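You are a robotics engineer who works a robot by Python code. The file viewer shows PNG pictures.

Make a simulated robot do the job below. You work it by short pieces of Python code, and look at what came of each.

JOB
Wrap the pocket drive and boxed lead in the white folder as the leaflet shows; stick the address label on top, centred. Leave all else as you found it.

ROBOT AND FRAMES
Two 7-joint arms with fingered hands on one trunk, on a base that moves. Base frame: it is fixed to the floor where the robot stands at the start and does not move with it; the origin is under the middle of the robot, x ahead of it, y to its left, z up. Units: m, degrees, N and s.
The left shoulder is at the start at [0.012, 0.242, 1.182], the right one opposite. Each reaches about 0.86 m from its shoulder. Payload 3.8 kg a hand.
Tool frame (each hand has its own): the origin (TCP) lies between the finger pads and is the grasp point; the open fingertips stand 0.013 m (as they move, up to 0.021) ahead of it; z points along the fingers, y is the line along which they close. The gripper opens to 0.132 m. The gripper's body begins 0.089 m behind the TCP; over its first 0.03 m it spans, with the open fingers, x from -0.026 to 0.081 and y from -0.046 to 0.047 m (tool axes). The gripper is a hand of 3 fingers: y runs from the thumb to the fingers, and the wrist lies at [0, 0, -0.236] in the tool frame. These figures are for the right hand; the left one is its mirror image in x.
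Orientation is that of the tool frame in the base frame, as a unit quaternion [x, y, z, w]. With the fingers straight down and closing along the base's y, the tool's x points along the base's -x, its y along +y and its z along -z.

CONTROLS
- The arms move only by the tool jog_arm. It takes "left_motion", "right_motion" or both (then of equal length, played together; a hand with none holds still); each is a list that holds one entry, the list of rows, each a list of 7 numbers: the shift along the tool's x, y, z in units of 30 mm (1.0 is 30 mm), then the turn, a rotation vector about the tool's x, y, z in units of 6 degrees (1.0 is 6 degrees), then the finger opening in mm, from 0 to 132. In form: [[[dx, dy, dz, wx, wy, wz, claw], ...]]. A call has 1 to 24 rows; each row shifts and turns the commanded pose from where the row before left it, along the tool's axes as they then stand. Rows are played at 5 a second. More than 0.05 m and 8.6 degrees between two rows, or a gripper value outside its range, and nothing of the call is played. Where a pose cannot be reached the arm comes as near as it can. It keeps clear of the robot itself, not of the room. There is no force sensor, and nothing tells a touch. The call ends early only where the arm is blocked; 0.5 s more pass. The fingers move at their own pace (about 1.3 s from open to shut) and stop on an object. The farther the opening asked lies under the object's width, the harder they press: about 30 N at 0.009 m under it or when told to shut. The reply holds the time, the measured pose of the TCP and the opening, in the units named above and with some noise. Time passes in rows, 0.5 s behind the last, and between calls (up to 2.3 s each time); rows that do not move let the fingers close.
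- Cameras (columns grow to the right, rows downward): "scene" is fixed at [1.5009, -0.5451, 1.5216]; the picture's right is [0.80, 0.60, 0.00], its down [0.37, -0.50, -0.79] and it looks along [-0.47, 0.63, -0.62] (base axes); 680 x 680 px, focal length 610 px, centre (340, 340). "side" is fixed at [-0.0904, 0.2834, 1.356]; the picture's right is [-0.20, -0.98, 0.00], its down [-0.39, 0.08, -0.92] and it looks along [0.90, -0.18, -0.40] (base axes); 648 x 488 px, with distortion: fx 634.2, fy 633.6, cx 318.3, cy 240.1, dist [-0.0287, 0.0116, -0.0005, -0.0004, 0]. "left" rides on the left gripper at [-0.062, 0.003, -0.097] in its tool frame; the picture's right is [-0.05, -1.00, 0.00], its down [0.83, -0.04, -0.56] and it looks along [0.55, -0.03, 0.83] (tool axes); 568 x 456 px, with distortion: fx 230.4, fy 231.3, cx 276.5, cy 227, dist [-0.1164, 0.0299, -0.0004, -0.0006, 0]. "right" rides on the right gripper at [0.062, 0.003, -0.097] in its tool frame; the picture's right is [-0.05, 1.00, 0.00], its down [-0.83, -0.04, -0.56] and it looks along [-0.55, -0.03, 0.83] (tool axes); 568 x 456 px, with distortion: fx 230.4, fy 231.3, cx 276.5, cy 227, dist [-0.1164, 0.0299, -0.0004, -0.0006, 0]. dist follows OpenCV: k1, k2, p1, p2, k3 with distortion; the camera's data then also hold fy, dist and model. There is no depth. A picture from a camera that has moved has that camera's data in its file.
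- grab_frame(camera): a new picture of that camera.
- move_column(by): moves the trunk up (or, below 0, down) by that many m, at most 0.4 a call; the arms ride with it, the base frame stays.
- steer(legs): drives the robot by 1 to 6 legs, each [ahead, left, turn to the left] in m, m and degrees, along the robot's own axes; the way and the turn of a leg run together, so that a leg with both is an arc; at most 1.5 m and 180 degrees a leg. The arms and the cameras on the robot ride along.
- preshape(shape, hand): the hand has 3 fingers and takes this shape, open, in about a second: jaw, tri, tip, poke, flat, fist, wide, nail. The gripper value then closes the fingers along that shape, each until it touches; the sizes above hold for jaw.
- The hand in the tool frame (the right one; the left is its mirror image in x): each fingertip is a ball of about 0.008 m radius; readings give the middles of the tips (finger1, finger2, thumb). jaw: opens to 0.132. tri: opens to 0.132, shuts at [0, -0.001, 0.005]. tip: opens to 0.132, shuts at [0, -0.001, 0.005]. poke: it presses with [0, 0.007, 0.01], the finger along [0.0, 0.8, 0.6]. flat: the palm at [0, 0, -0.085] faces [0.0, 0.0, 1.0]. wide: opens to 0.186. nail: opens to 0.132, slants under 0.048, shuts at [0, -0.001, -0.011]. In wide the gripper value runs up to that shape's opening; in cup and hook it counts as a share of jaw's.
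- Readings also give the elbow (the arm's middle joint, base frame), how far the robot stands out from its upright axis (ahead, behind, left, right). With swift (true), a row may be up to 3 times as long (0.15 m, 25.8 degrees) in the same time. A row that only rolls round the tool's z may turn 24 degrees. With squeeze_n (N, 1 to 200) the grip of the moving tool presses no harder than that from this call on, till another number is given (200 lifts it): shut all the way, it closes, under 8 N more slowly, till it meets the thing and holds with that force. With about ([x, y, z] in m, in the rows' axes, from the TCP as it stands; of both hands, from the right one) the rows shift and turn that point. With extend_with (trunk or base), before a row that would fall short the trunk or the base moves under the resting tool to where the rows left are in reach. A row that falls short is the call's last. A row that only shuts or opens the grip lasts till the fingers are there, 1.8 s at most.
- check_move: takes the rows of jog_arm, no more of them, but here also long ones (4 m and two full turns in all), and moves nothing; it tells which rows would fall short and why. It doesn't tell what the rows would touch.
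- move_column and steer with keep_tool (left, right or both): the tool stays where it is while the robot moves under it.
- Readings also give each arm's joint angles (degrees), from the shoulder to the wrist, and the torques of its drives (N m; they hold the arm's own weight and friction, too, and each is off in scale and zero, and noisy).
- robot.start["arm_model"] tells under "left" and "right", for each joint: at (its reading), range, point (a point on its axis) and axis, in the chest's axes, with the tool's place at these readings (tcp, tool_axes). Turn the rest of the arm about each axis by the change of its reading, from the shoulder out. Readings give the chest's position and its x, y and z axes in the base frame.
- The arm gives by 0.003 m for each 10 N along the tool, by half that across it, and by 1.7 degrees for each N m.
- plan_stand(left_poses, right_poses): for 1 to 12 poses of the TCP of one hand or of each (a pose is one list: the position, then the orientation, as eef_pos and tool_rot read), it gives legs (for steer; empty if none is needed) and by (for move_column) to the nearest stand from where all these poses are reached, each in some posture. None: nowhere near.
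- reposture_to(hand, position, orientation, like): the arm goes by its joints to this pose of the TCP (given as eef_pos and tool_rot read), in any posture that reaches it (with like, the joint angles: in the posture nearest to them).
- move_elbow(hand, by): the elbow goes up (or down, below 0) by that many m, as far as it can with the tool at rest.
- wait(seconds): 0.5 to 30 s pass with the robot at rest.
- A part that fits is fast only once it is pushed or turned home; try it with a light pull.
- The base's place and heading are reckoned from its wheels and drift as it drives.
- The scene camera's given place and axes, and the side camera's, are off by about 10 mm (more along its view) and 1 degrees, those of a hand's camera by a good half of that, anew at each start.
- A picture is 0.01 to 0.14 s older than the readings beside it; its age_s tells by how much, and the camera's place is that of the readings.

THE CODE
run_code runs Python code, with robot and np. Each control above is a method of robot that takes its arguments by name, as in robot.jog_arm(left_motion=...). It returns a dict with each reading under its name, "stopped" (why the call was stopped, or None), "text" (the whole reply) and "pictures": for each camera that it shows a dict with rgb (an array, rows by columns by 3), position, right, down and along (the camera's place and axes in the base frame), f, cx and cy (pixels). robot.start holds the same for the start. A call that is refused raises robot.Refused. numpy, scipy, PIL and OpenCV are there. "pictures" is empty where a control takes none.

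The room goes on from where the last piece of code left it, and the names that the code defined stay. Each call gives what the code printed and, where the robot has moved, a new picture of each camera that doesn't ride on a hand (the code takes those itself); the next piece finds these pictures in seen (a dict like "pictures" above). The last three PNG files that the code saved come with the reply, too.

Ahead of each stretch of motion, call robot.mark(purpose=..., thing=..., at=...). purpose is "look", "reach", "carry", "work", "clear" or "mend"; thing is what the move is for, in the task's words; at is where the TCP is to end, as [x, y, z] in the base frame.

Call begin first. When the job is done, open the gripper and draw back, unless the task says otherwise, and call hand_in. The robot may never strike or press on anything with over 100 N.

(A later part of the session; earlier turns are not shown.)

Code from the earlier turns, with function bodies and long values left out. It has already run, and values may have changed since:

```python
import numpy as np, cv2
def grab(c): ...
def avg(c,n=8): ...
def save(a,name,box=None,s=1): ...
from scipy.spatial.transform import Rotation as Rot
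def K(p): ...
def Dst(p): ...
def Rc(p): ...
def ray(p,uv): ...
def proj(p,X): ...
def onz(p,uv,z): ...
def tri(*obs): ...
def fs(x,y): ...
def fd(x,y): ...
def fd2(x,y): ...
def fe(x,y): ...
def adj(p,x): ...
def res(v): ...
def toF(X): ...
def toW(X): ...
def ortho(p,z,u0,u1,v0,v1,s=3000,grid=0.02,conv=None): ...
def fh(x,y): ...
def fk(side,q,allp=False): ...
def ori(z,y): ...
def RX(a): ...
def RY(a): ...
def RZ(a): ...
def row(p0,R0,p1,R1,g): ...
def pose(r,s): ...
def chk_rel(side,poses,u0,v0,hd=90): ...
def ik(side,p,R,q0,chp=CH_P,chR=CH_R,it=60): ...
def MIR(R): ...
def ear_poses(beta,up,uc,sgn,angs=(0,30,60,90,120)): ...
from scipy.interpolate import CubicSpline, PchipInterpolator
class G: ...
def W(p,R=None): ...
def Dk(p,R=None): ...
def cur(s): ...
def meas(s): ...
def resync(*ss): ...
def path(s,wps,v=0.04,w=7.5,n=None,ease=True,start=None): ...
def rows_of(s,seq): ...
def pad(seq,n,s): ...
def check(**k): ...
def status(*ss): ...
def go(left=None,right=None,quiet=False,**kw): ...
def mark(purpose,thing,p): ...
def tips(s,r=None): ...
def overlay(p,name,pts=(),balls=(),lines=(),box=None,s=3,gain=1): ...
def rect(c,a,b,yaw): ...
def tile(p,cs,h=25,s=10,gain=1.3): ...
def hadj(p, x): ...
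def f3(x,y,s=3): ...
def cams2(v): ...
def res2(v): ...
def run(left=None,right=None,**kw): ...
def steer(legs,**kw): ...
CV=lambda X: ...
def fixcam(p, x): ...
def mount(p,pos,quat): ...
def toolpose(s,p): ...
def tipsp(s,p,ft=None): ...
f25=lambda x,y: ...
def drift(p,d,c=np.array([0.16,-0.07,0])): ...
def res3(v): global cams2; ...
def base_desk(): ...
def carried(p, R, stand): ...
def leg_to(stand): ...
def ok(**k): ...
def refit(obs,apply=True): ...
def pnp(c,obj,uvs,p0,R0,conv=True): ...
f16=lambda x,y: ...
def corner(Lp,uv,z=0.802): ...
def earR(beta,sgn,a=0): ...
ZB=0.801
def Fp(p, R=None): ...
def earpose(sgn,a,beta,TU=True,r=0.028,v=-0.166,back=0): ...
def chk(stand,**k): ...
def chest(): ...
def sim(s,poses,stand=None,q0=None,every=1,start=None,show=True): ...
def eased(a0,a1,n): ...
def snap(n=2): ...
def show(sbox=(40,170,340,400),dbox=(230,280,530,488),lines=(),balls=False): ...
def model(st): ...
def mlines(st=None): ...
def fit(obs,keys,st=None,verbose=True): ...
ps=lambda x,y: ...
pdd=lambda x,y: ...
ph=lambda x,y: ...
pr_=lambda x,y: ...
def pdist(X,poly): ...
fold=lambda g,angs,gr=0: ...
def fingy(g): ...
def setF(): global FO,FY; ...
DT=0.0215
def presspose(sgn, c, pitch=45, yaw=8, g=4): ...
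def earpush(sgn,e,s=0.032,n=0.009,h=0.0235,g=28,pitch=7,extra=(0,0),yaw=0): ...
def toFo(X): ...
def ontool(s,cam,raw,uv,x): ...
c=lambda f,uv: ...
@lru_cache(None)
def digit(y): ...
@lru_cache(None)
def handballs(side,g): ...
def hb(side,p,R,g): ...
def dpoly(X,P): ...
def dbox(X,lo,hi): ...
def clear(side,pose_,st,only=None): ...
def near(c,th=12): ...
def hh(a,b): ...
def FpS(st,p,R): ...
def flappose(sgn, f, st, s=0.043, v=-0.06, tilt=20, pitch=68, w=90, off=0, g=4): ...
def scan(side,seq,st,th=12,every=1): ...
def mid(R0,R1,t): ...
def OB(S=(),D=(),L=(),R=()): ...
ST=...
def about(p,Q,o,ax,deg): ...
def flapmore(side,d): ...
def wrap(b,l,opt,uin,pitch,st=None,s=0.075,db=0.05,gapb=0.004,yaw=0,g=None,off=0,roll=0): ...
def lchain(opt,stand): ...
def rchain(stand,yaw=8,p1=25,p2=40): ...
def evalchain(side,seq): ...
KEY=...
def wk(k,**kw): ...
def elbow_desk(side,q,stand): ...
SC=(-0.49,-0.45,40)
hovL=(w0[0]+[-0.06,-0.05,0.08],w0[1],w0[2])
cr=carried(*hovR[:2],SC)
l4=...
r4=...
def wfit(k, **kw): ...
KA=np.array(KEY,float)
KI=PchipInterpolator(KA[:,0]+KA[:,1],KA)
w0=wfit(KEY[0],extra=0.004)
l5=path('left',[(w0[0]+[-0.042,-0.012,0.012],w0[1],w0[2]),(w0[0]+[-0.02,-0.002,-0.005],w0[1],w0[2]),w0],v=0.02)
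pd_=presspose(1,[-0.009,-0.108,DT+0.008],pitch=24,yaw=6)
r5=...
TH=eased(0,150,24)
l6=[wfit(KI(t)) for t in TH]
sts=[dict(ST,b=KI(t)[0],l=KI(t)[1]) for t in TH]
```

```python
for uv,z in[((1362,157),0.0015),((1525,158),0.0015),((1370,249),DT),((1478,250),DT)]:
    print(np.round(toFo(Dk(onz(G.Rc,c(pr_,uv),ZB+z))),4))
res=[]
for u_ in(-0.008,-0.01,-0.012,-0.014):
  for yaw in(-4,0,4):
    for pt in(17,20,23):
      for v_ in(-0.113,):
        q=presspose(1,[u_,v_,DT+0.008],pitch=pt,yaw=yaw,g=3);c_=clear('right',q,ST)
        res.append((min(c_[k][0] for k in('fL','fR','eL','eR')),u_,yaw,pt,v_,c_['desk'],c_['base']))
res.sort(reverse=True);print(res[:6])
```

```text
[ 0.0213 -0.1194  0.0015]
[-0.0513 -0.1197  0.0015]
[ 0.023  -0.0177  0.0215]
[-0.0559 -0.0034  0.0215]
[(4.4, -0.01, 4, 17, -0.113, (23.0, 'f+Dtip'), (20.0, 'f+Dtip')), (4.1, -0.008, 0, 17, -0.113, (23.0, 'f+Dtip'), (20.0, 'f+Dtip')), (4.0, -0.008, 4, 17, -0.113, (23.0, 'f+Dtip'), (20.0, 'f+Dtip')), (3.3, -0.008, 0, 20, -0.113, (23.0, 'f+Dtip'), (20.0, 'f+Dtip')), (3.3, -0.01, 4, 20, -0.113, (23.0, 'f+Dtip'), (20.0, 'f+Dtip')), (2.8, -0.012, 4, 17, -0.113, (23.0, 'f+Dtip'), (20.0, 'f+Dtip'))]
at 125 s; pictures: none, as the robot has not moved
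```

```python
pd_=presspose(1,[-0.009,-0.109,DT+0.008],pitch=17,yaw=3,g=3)
r5=path('right',[(pd_[0]+[0,-0.04,0.016],pd_[1],3),(pd_[0]+[0,-0.006,0.005],pd_[1],3),(pd_[0]+[0,0,0.0],pd_[1],3),(pd_[0]+[0,0,-0.009],pd_[1],3)],v=0.013)
l5=path('left',[(w0[0]+[-0.042,-0.012,0.012],w0[1],w0[2]),(w0[0]+[-0.02,-0.002,-0.005],w0[1],w0[2]),w0],v=0.02,n=len(r5))
scan('right',r5,ST,8);print(len(r5))
mark('reach','long panel of the folder',w0[0])
run(left=l5,right=r5)
snap();show(lines=mlines(),balls=True)
```

```text
r 6 {'fR': (6.2, 'thM'), 'drive': (7.7, 'f+Dtip')}
r 7 {'fL': (4.2, 'f-M'), 'fR': (2.5, 'thM'), 'drive': (3.3, 'f+Dtip')}
r 8 {'fL': (3.5, 'f-M'), 'fR': (4.6, 'thM'), 'eR': (7.0, 'thM'), 'drive': (-2.6, 'f+Dtip')}
r 9 {'fL': (5.8, 'f-M'), 'eR': (6.3, 'thM'), 'drive': (-9.0, 'f+Dtip')}
10
left at [-0.2749  0.1115  0.7714] err mm [-0.3 -2.1  1.2] deg [-0.  -0.  -0.4] gap 0.0732 q [42.5, 56.4, -88.1, 60.8, 54.5, 56.3, -89.5] tq [9.07, 7.87, 4.41, 0.03, 0.36, 0.48, -0.08]
right at [-0.1954 -0.0966  0.8423] err mm [-1.   1.1  7.9] deg [ 0.7 -0.1  0. ] gap 0.0035 q [65.9, 36.3, -97.3, 103.5, -39.2, -38.7, 21.2] tq [7.37, 3.77, -0.95, -0.04, 1.45, 0.44, -0.05]
at 127 s; pictures: scene, side, hands.png, sc.png, sd.png
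```

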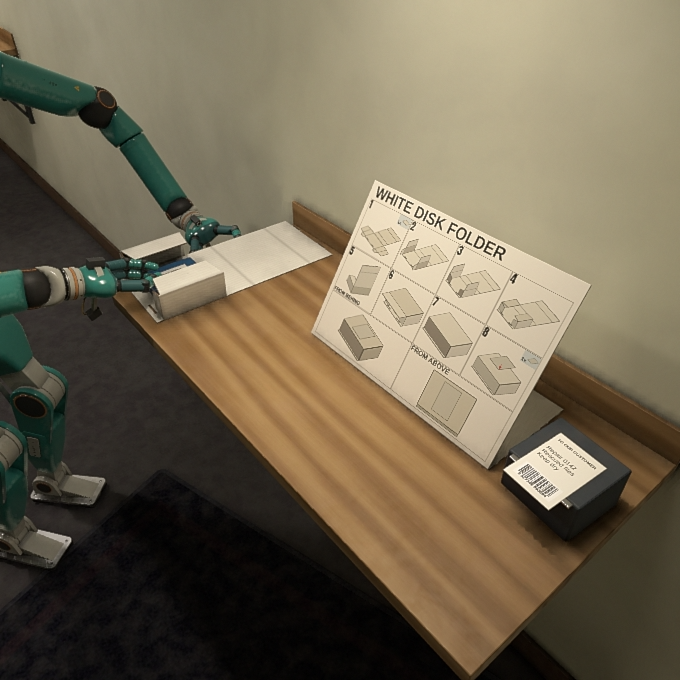

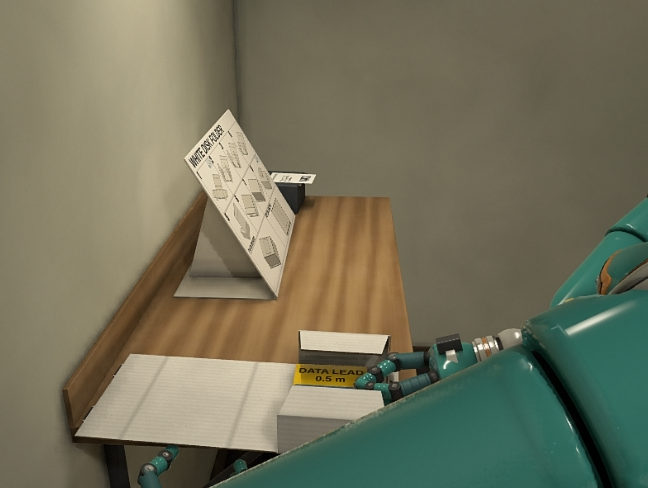

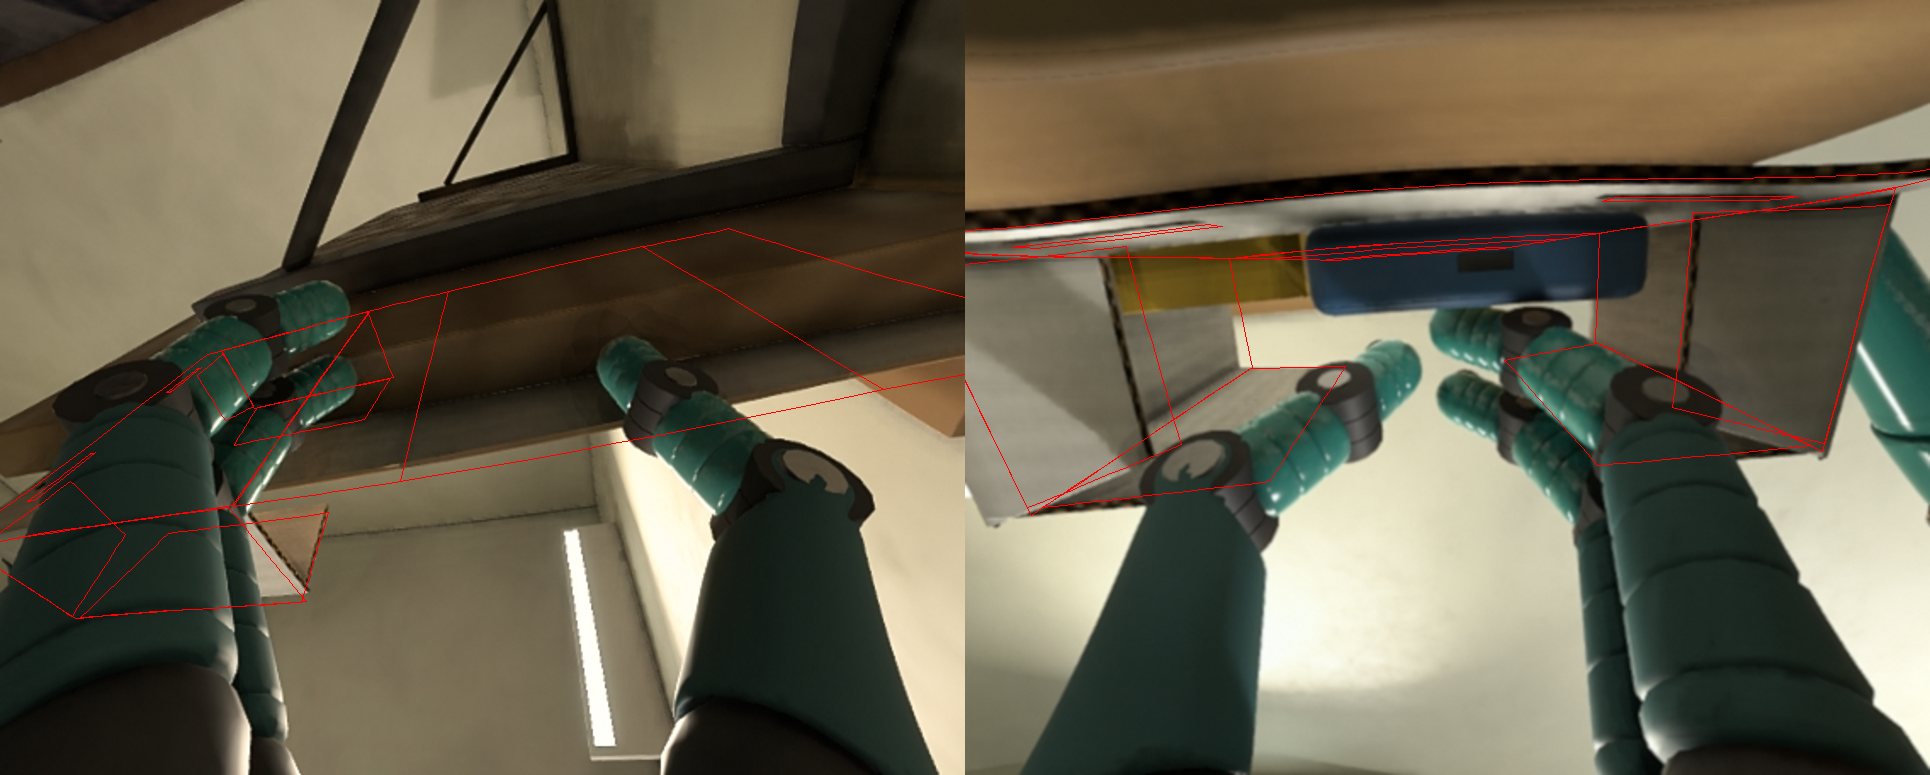

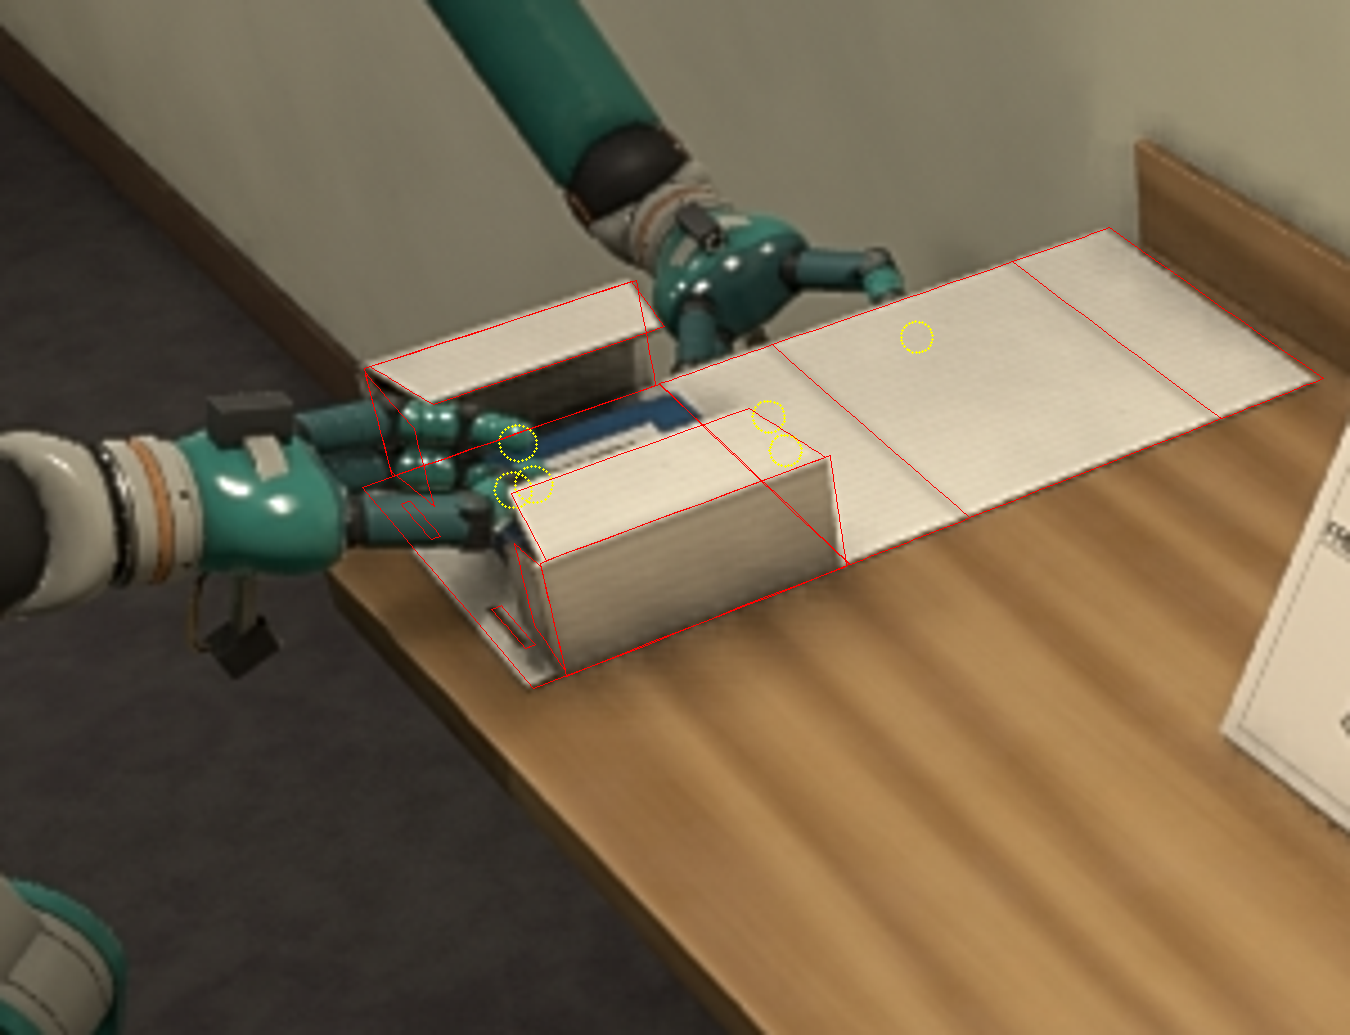

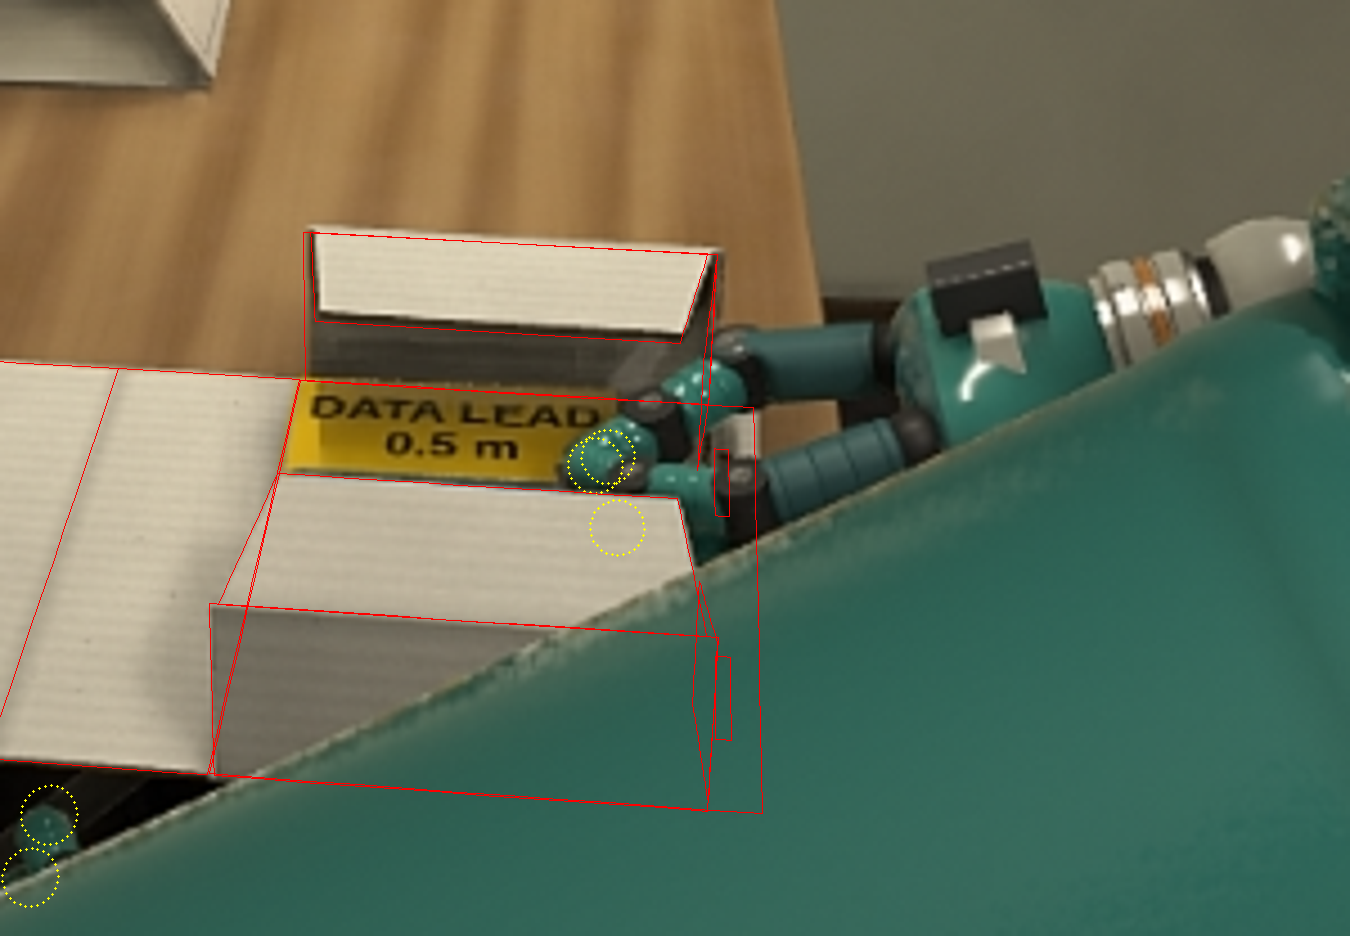

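```python
TH=eased(0,105,18)
l6=[wfit(KI(t)) for t in TH]
mark('work','back wall and lid of the folder',l6[-1][0])
run(left=l6);status('right')
ST.update(b=float(KI(105)[0]),l=float(KI(105)[1]));print(ST)
snap();show(sbox=(40,130,340,360),dbox=(180,200,480,488),lines=mlines(),balls=True)
```

```text
left at [-0.267   0.0473  0.8916] err mm [-0.6 -0.6  1.6] deg [ 0.2 -0.1 -0.2] gap 0.079 q [21.7, 72.0, -45.6, 105.7, 36.5, 12.3, -173.5] tq [7.3, 8.36, 7.03, 2.71, -0.02, 0.65, -0.11]
right at [-0.1933 -0.0968  0.8412] err mm [1.1 0.9 6.8] deg [ 0.6 -0.1  0.1] gap 0.0028 q [65.8, 36.5, -97.2, 103.6, -39.4, -38.7, 21.3] tq [7.8, 3.3, -1.08, 0.68, 1.55, 0.68, -0.12]
{'u': np.float64(-0.18971727906474709), 'v': np.float64(0.012031318646706644), 'yaw': np.float64(-2.75173963415488), 'wL': 90, 'wR': 91, 'eL': np.float64(96.33409927906264), 'eR': 95, 'fL': 86, 'fR': 88, 'b': 66.29763996419807, 'l': 38.749033219201195, 'f': 0}
at 131 s; pictures: scene, side, hands.png, sc.png, sd.png
```

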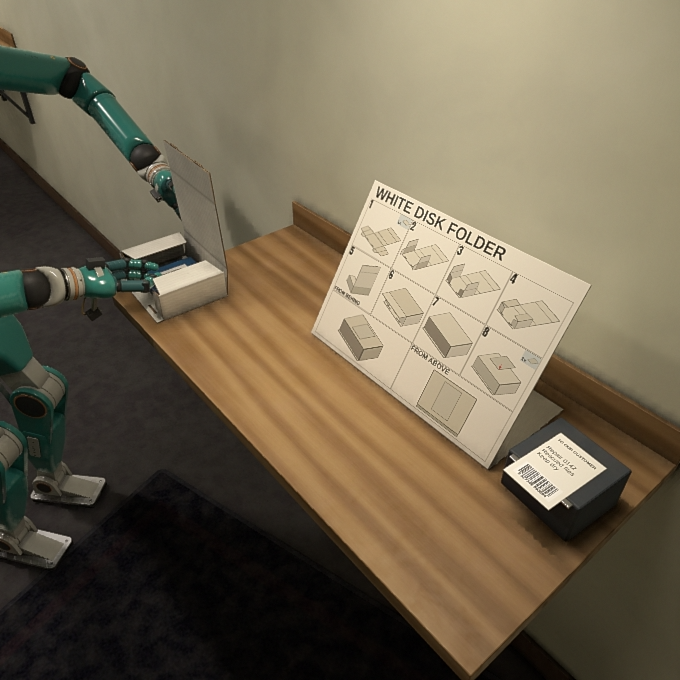

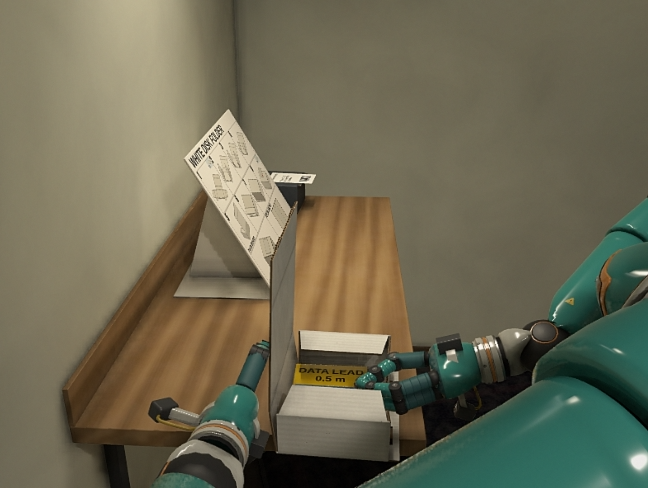

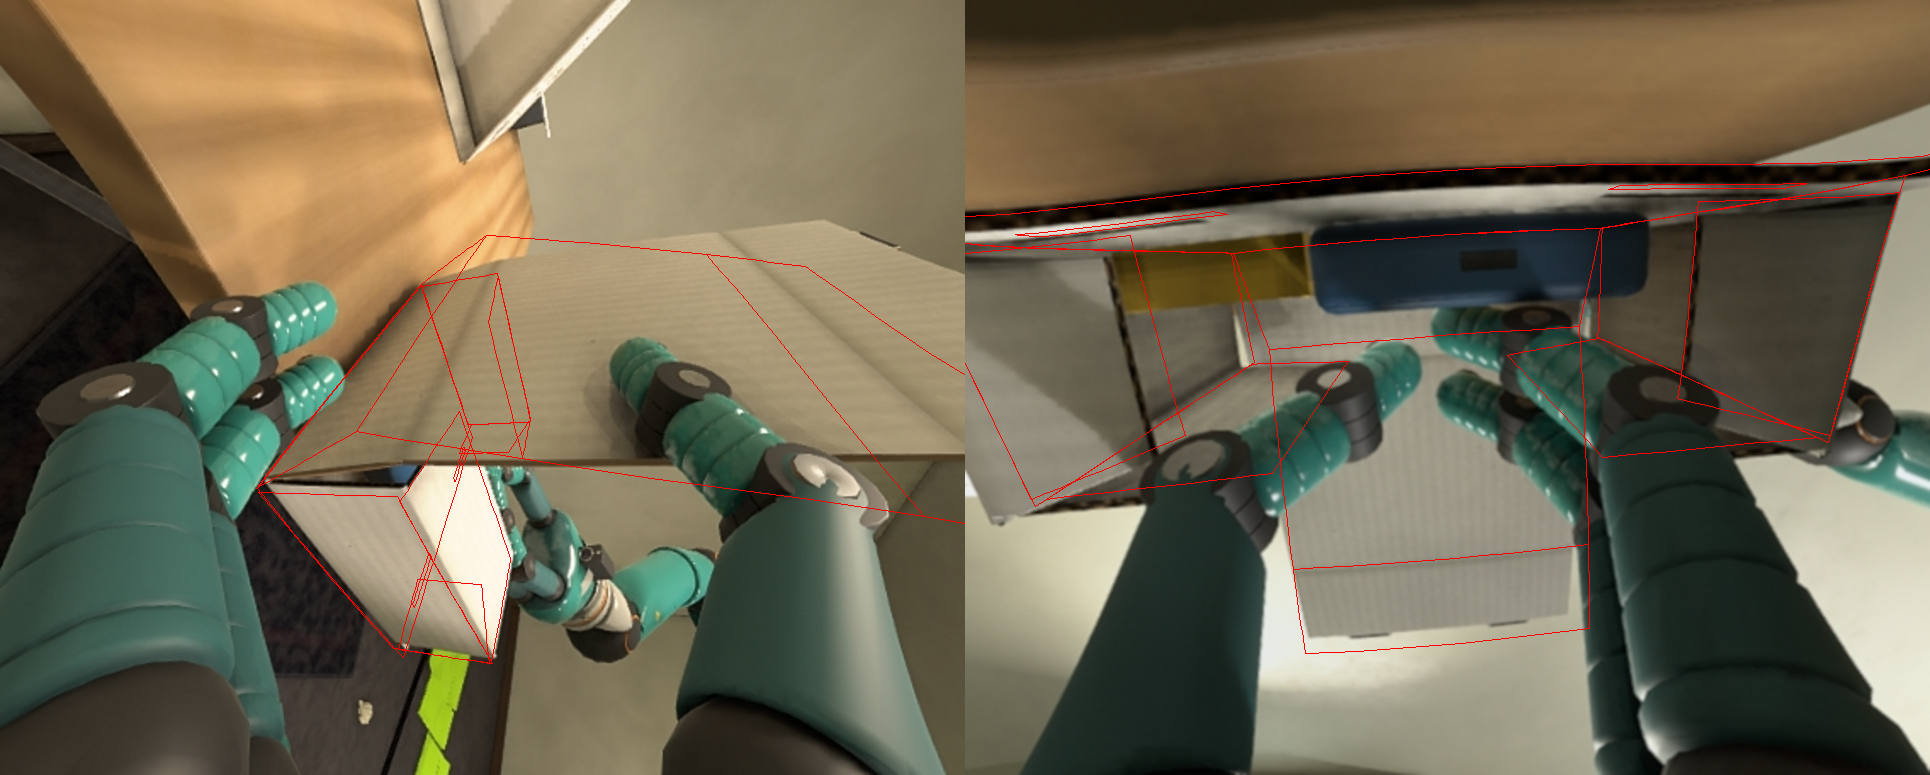

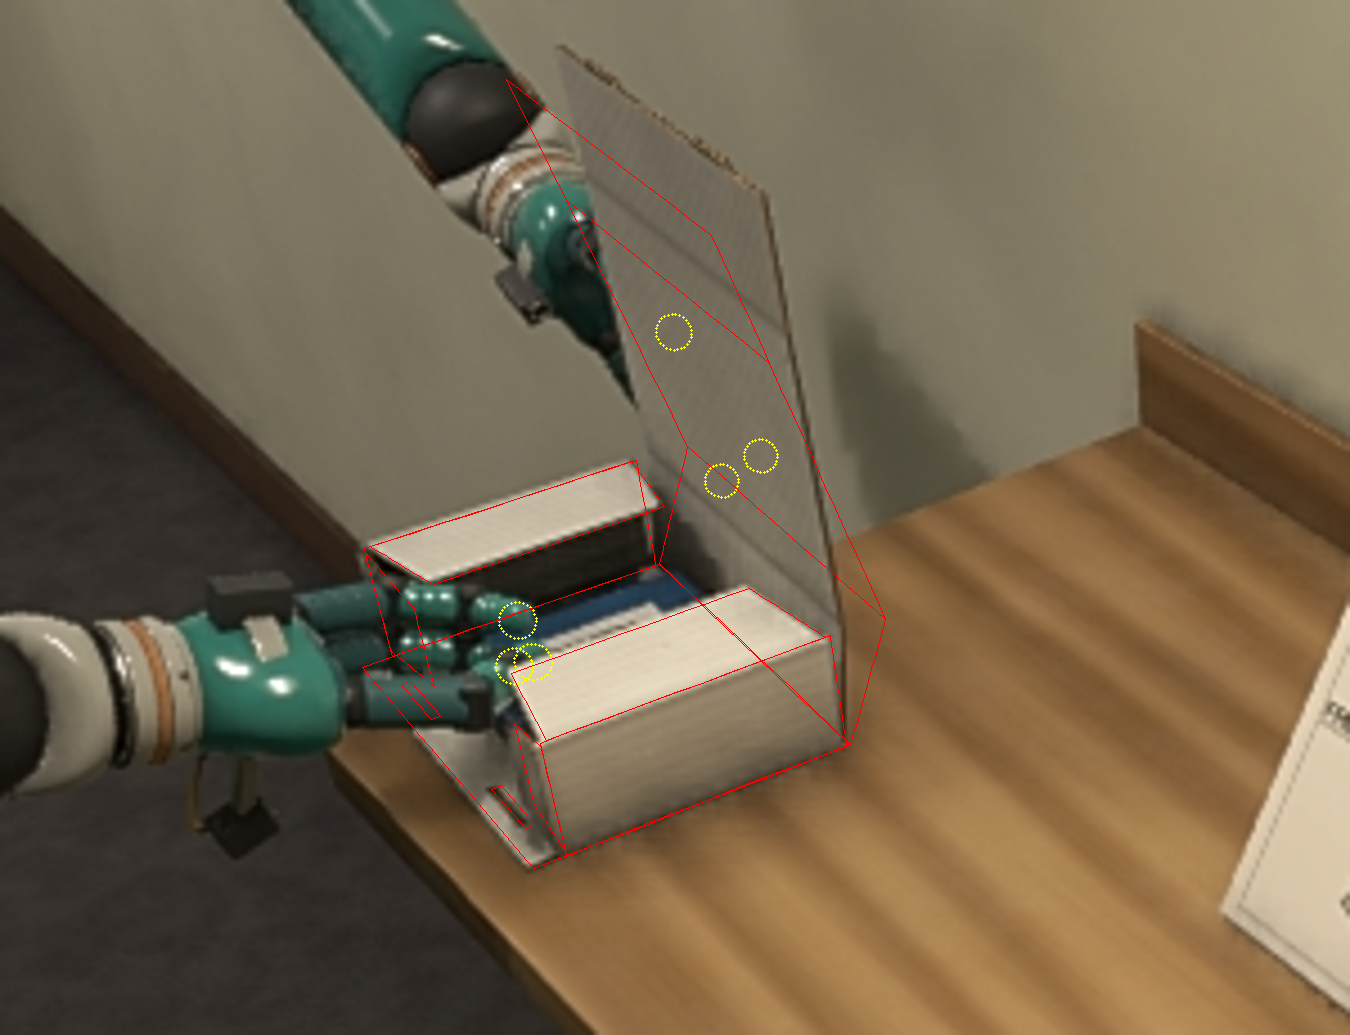

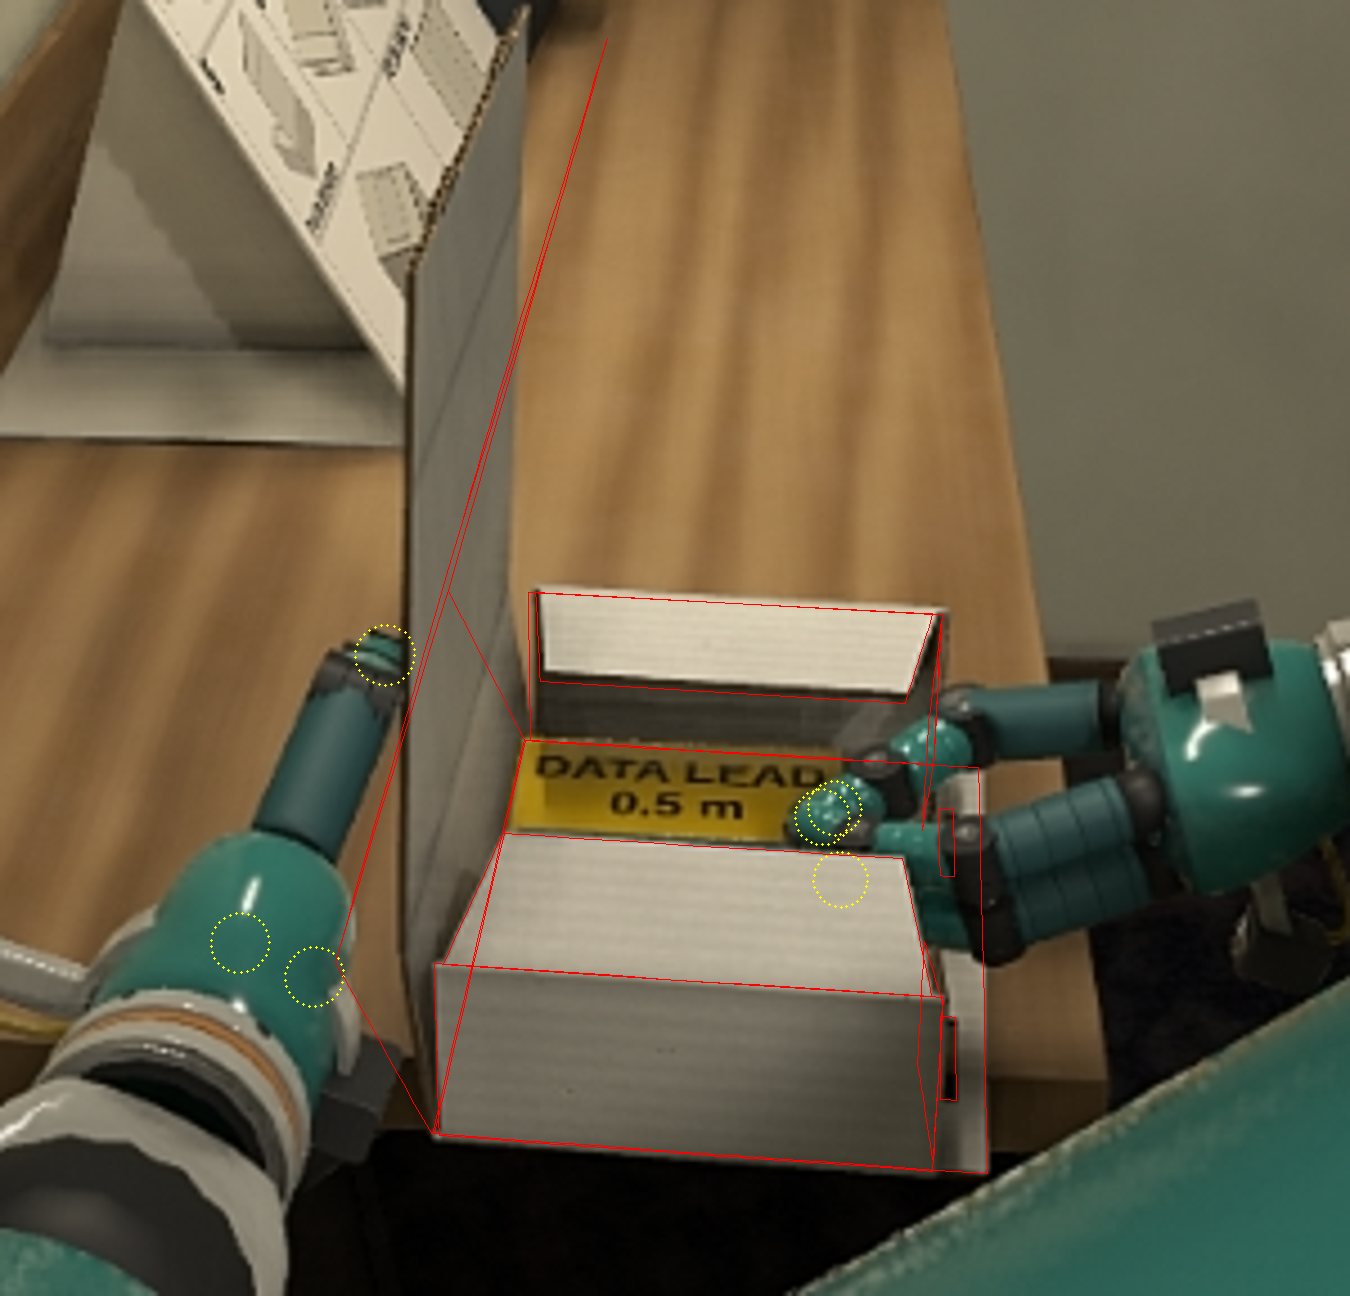

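```python
SB,DB=(40,130,340,360),(180,200,480,488)
def cv_(box,s): return lambda uv:((np.array(uv,float)+.5)/s-.5+box[:2])
def OB(S=(),D=(),L=(),R=()):
    return [(G.Sc,k,cv_(SB,4.5)(uv)) for k,uv in S]+[(G.Dc,k,cv_(DB,4.5)(uv)) for k,uv in D]+[(G.Lc,k,c(ph,uv)) for k,uv in L]+[(G.Rc,k,c(pr_,uv)) for k,uv in R]
def look(balls=True): snap();show(sbox=SB,dbox=DB,lines=mlines(),balls=balls)
ST=fit(OB(S=[('f1L',(558,46)),('f1R',(767,194)),('l1R',(787,332)),('b1R',(842,620))],D=[('f1L',(410,268)),('f1R',(526,6)),('b1L',(403,948))],L=[('f1R',(823,220)),('l1R',(718,232))],R=[('f1R',(1310,637)),('f1L',(1567,612))]),['b','l','f'])
KEY2=[(84,10,-0.0655,12,0),(88,22,-0.058,14,0),(90,40,-0.05,17,0),(90,62,-0.042,20,0),(90,87,-0.04,22,0)]
KA=np.array(KEY2,float);KI=PchipInterpolator(KA[:,0]+KA[:,1],KA)
for k in KEY2:
    w_=wfit(k);print(k,np.round(w_[0],3),round(w_[2]),'rot from now',np.round(np.degrees(Rot.from_matrix(cur('left')[1].T@w_[1]).as_rotvec())),near(clear('left',w_,dict(ST,b=k[0],l=k[1]))))
TH=eased(96,177,16);l7=[wfit(KI(t)) for t in TH]
_=sim('left',l7,every=1)
t=robot.check_move(left_motion=[rows_of('left',l7)])['text'];print([l for l in t.split('\n') if 'fingertips at' not in l]);print(G.last['text'])
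```

```text
{'b': 83.9, 'l': 8.7, 'f': 0.1} rms 2.3 [-0.5 -1.5 -0.4 -0.8  1.2  0.1  1.2  0.8  1.6 -1.  -0.4 -1.6 -0.2  0.8  7.2  0.7  3.2  0.5  3.7 -2.2  4.5 -0.8]
(84, 10, -0.0655, 12, 0) [-0.268  0.035  0.896] 74 rot from now [  0.  -0. -12.] {'wL': (3.0, 'f-D'), 'fL': (9.7, 'f-D'), 'b': (-3.9, 'f-D'), 'l': (0.0, 'thM')}
(88, 22, -0.058, 14, 0) [-0.263  0.02   0.896] 77 rot from now [-1.  1.  4.] {'wL': (2.5, 'f-D'), 'fL': (9.3, 'f-D'), 'b': (-2.2, 'f-Dtip'), 'l': (-0.0, 'thM')}
(90, 40, -0.05, 17, 0) [-0.256  0.006  0.893] 80 rot from now [-4.  2. 21.] {'wL': (5.4, 'f-M'), 'fL': (10.3, 'f-M'), 'b': (0.3, 'f-Dtip'), 'l': (-0.0, 'thDtip')}
(90, 62, -0.042, 20, 0) [-0.246 -0.005  0.884] 81 rot from now [-6.  5. 38.] {'wL': (9.2, 'f-M'), 'b': (2.9, 'f-Dtip'), 'l': (-0.0, 'thDtip')}
(90, 87, -0.04, 22, 0) [-0.24  -0.012  0.868] 79 rot from now [-7.  7. 57.] {'fL': (3.8, 'thDtip'), 'b': (5.2, 'f-Dtip'), 'l': (-0.0, 'thDtip')}
l 0 [  18   70  -41  109   34    8 -166] 
l 1 [  17   70  -40  110   30    6 -166] 
l 2 [  17   69  -39  111   25    5 -165] 
l 3 [  17   69  -39  112   21    3 -164] 
l 4 [  17   69  -39  112   15    2 -164] 
l 5 [  18   69  -40  113   10    0 -164] 
l 6 [  19   69  -41  114    5   -2 -164] 
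l 7 [  21   70  -43  115   -1   -4 -164] 
l 8 [  24   70  -46  115   -6   -5 -163] 
l 9 [  26   70  -49  115  -11   -7 -163] 
l 10 [  28   71  -52  115  -15   -8 -163] 
l 11 [  29   71  -54  115  -19   -8 -162] 
l 12 [  31   71  -56  115  -23   -9 -162] 
l 13 [  32   71  -58  115  -27  -10 -160] 
l 14 [  34   71  -60  115  -30  -10 -159] 
l 15 [  35   72  -62  115  -33  -11 -158] 
['every row is in reach']
time_s: 131.0
left_eef_pos: [0.5509, 0.2382, 0.8916]
left_tool_rot: [-0.357, 0.692, -0.438, 0.448]
left_finger_gap: 0.079
left_shape: jaw
left_fingertips: [[-0.0109, 0.0464, 0.0057], [0.0118, 0.0475, 0.005], [0.0001, -0.0492, 0.0039]]
left_joint angles: [21.7, 72.0, -45.6, 105.7, 36.5, 12.3, -173.5]
left_joint torques: [7.3, 8.36, 7.03, 2.71, -0.02, 0.65, -0.11]
left_elbow: [0.0632, 0.3346, 1.0725]
right_eef_pos: [0.587, 0.0805, 0.8412]
right_tool_rot: [-0.494, 0.63, 0.369, 0.472]
right_finger_gap: 0.0028
right_shape: jaw
right_fingertips: [[0.0117, 0.0101, 0.0052], [-0.0112, 0.0099, 0.005], [0.0001, -0.0096, 0.0037]]
right_joint angles: [65.8, 36.5, -97.2, 103.6, -39.4, -38.7, 21.3]
right_joint torques: [7.8, 3.3, -1.08, 0.68, 1.55, 0.68, -0.12]
right_elbow: [0.6261, -0.3821, 1.0524]
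left joints allow a turn about the tool's z of: [90.0, -360.0]
trunk travel left (down, up): [-0.481, 0.001]
robot x, y, heading: [0.2113, -0.1917, 25.4]
stands out: [0.519, 0.28, 0.607, 0.424]
chest position: [0.1933, -0.1971, 1.1842]
chest axes: [[0.8969, 0.4254, -0.1207], [-0.4285, 0.9035, 0.0002], [0.1091, 0.0515, 0.9927]]
at 131 s; pictures: scene, side
```

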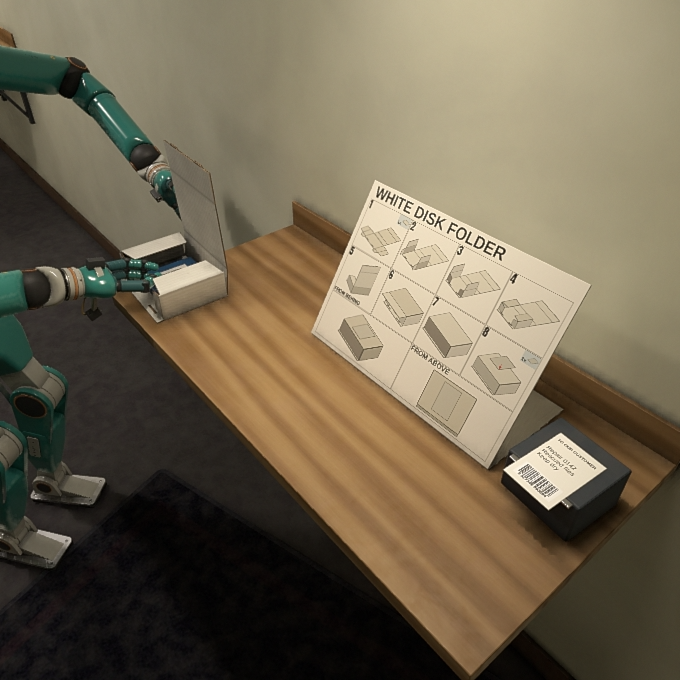

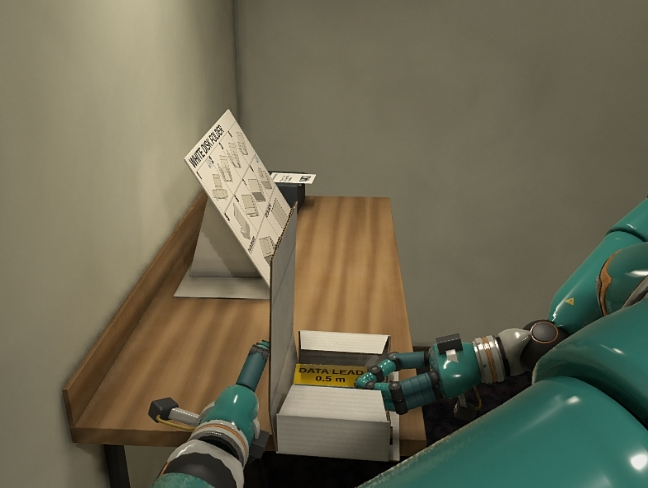

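```python
KEY2=[(84,9,-0.0655,12,12),(88,22,-0.058,14,8),(90,40,-0.05,17,4),(90,62,-0.042,20,0),(90,87,-0.04,22,0)]
KA=np.array(KEY2,float);KI=PchipInterpolator(KA[:,0]+KA[:,1],KA)
TH=eased(93,150,12);l7=[wfit(KI(t)) for t in TH]
print(np.round(l7[0][0]-cur('left')[0],4));scan('left',l7,[dict(ST,b=KI(t)[0],l=KI(t)[1]) for t in TH],8,every=2)
print(near(clear('right',(*meas('right'),3),dict(ST,b=90,l=60),only=['l','f']),60),hh(l7[-1],(*meas('right'),3)))
mark('work','lid of the folder',l7[-1][0])
run(left=l7);status('right')
ST.update(b=90,l=60,f=0);look()
```

```text
[-0.0003 -0.005   0.0083]
l 0 {'l': (-0.0, 'thM')}
l 2 {'l': (-0.0, 'thM')}
l 4 {'l': (0.0, 'thM')}
l 6 {'b': (6.4, 'f-Dtip'), 'l': (-0.0, 'thDtip')}
l 8 {'b': (3.9, 'f-Dtip'), 'l': (-0.0, 'thDtip')}
l 10 {'b': (2.8, 'f-Dtip'), 'l': (-0.0, 'thDtip')}
l 11 {'b': (2.8, 'f-Dtip'), 'l': (-0.0, 'thDtip')}
{'l': (52.4, 'f-Dtip'), 'f': (50.6, 'box')} (63, 'thDtip', 'f-D')
left at [-0.2484 -0.006   0.8868] err mm [-1.4 -1.8  2.2] deg [-0.2 -0.3 -0.5] gap 0.0819 q [25.0, 70.5, -47.9, 115.7, -7.2, -5.9, -166.1] tq [6.93, 8.24, 5.24, 2.49, -0.06, -0.28, -0.2]
right at [-0.1932 -0.0966  0.8412] err mm [1.3 1.  6.8] deg [ 0.8 -0.1 -0.1] gap 0.0029 q [65.8, 36.4, -97.2, 103.5, -39.4, -38.7, 21.3] tq [7.76, 3.56, -1.5, 0.09, 1.46, 0.88, -0.05]
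at 134 s; pictures: scene, side, hands.png, sc.png, sd.png
```

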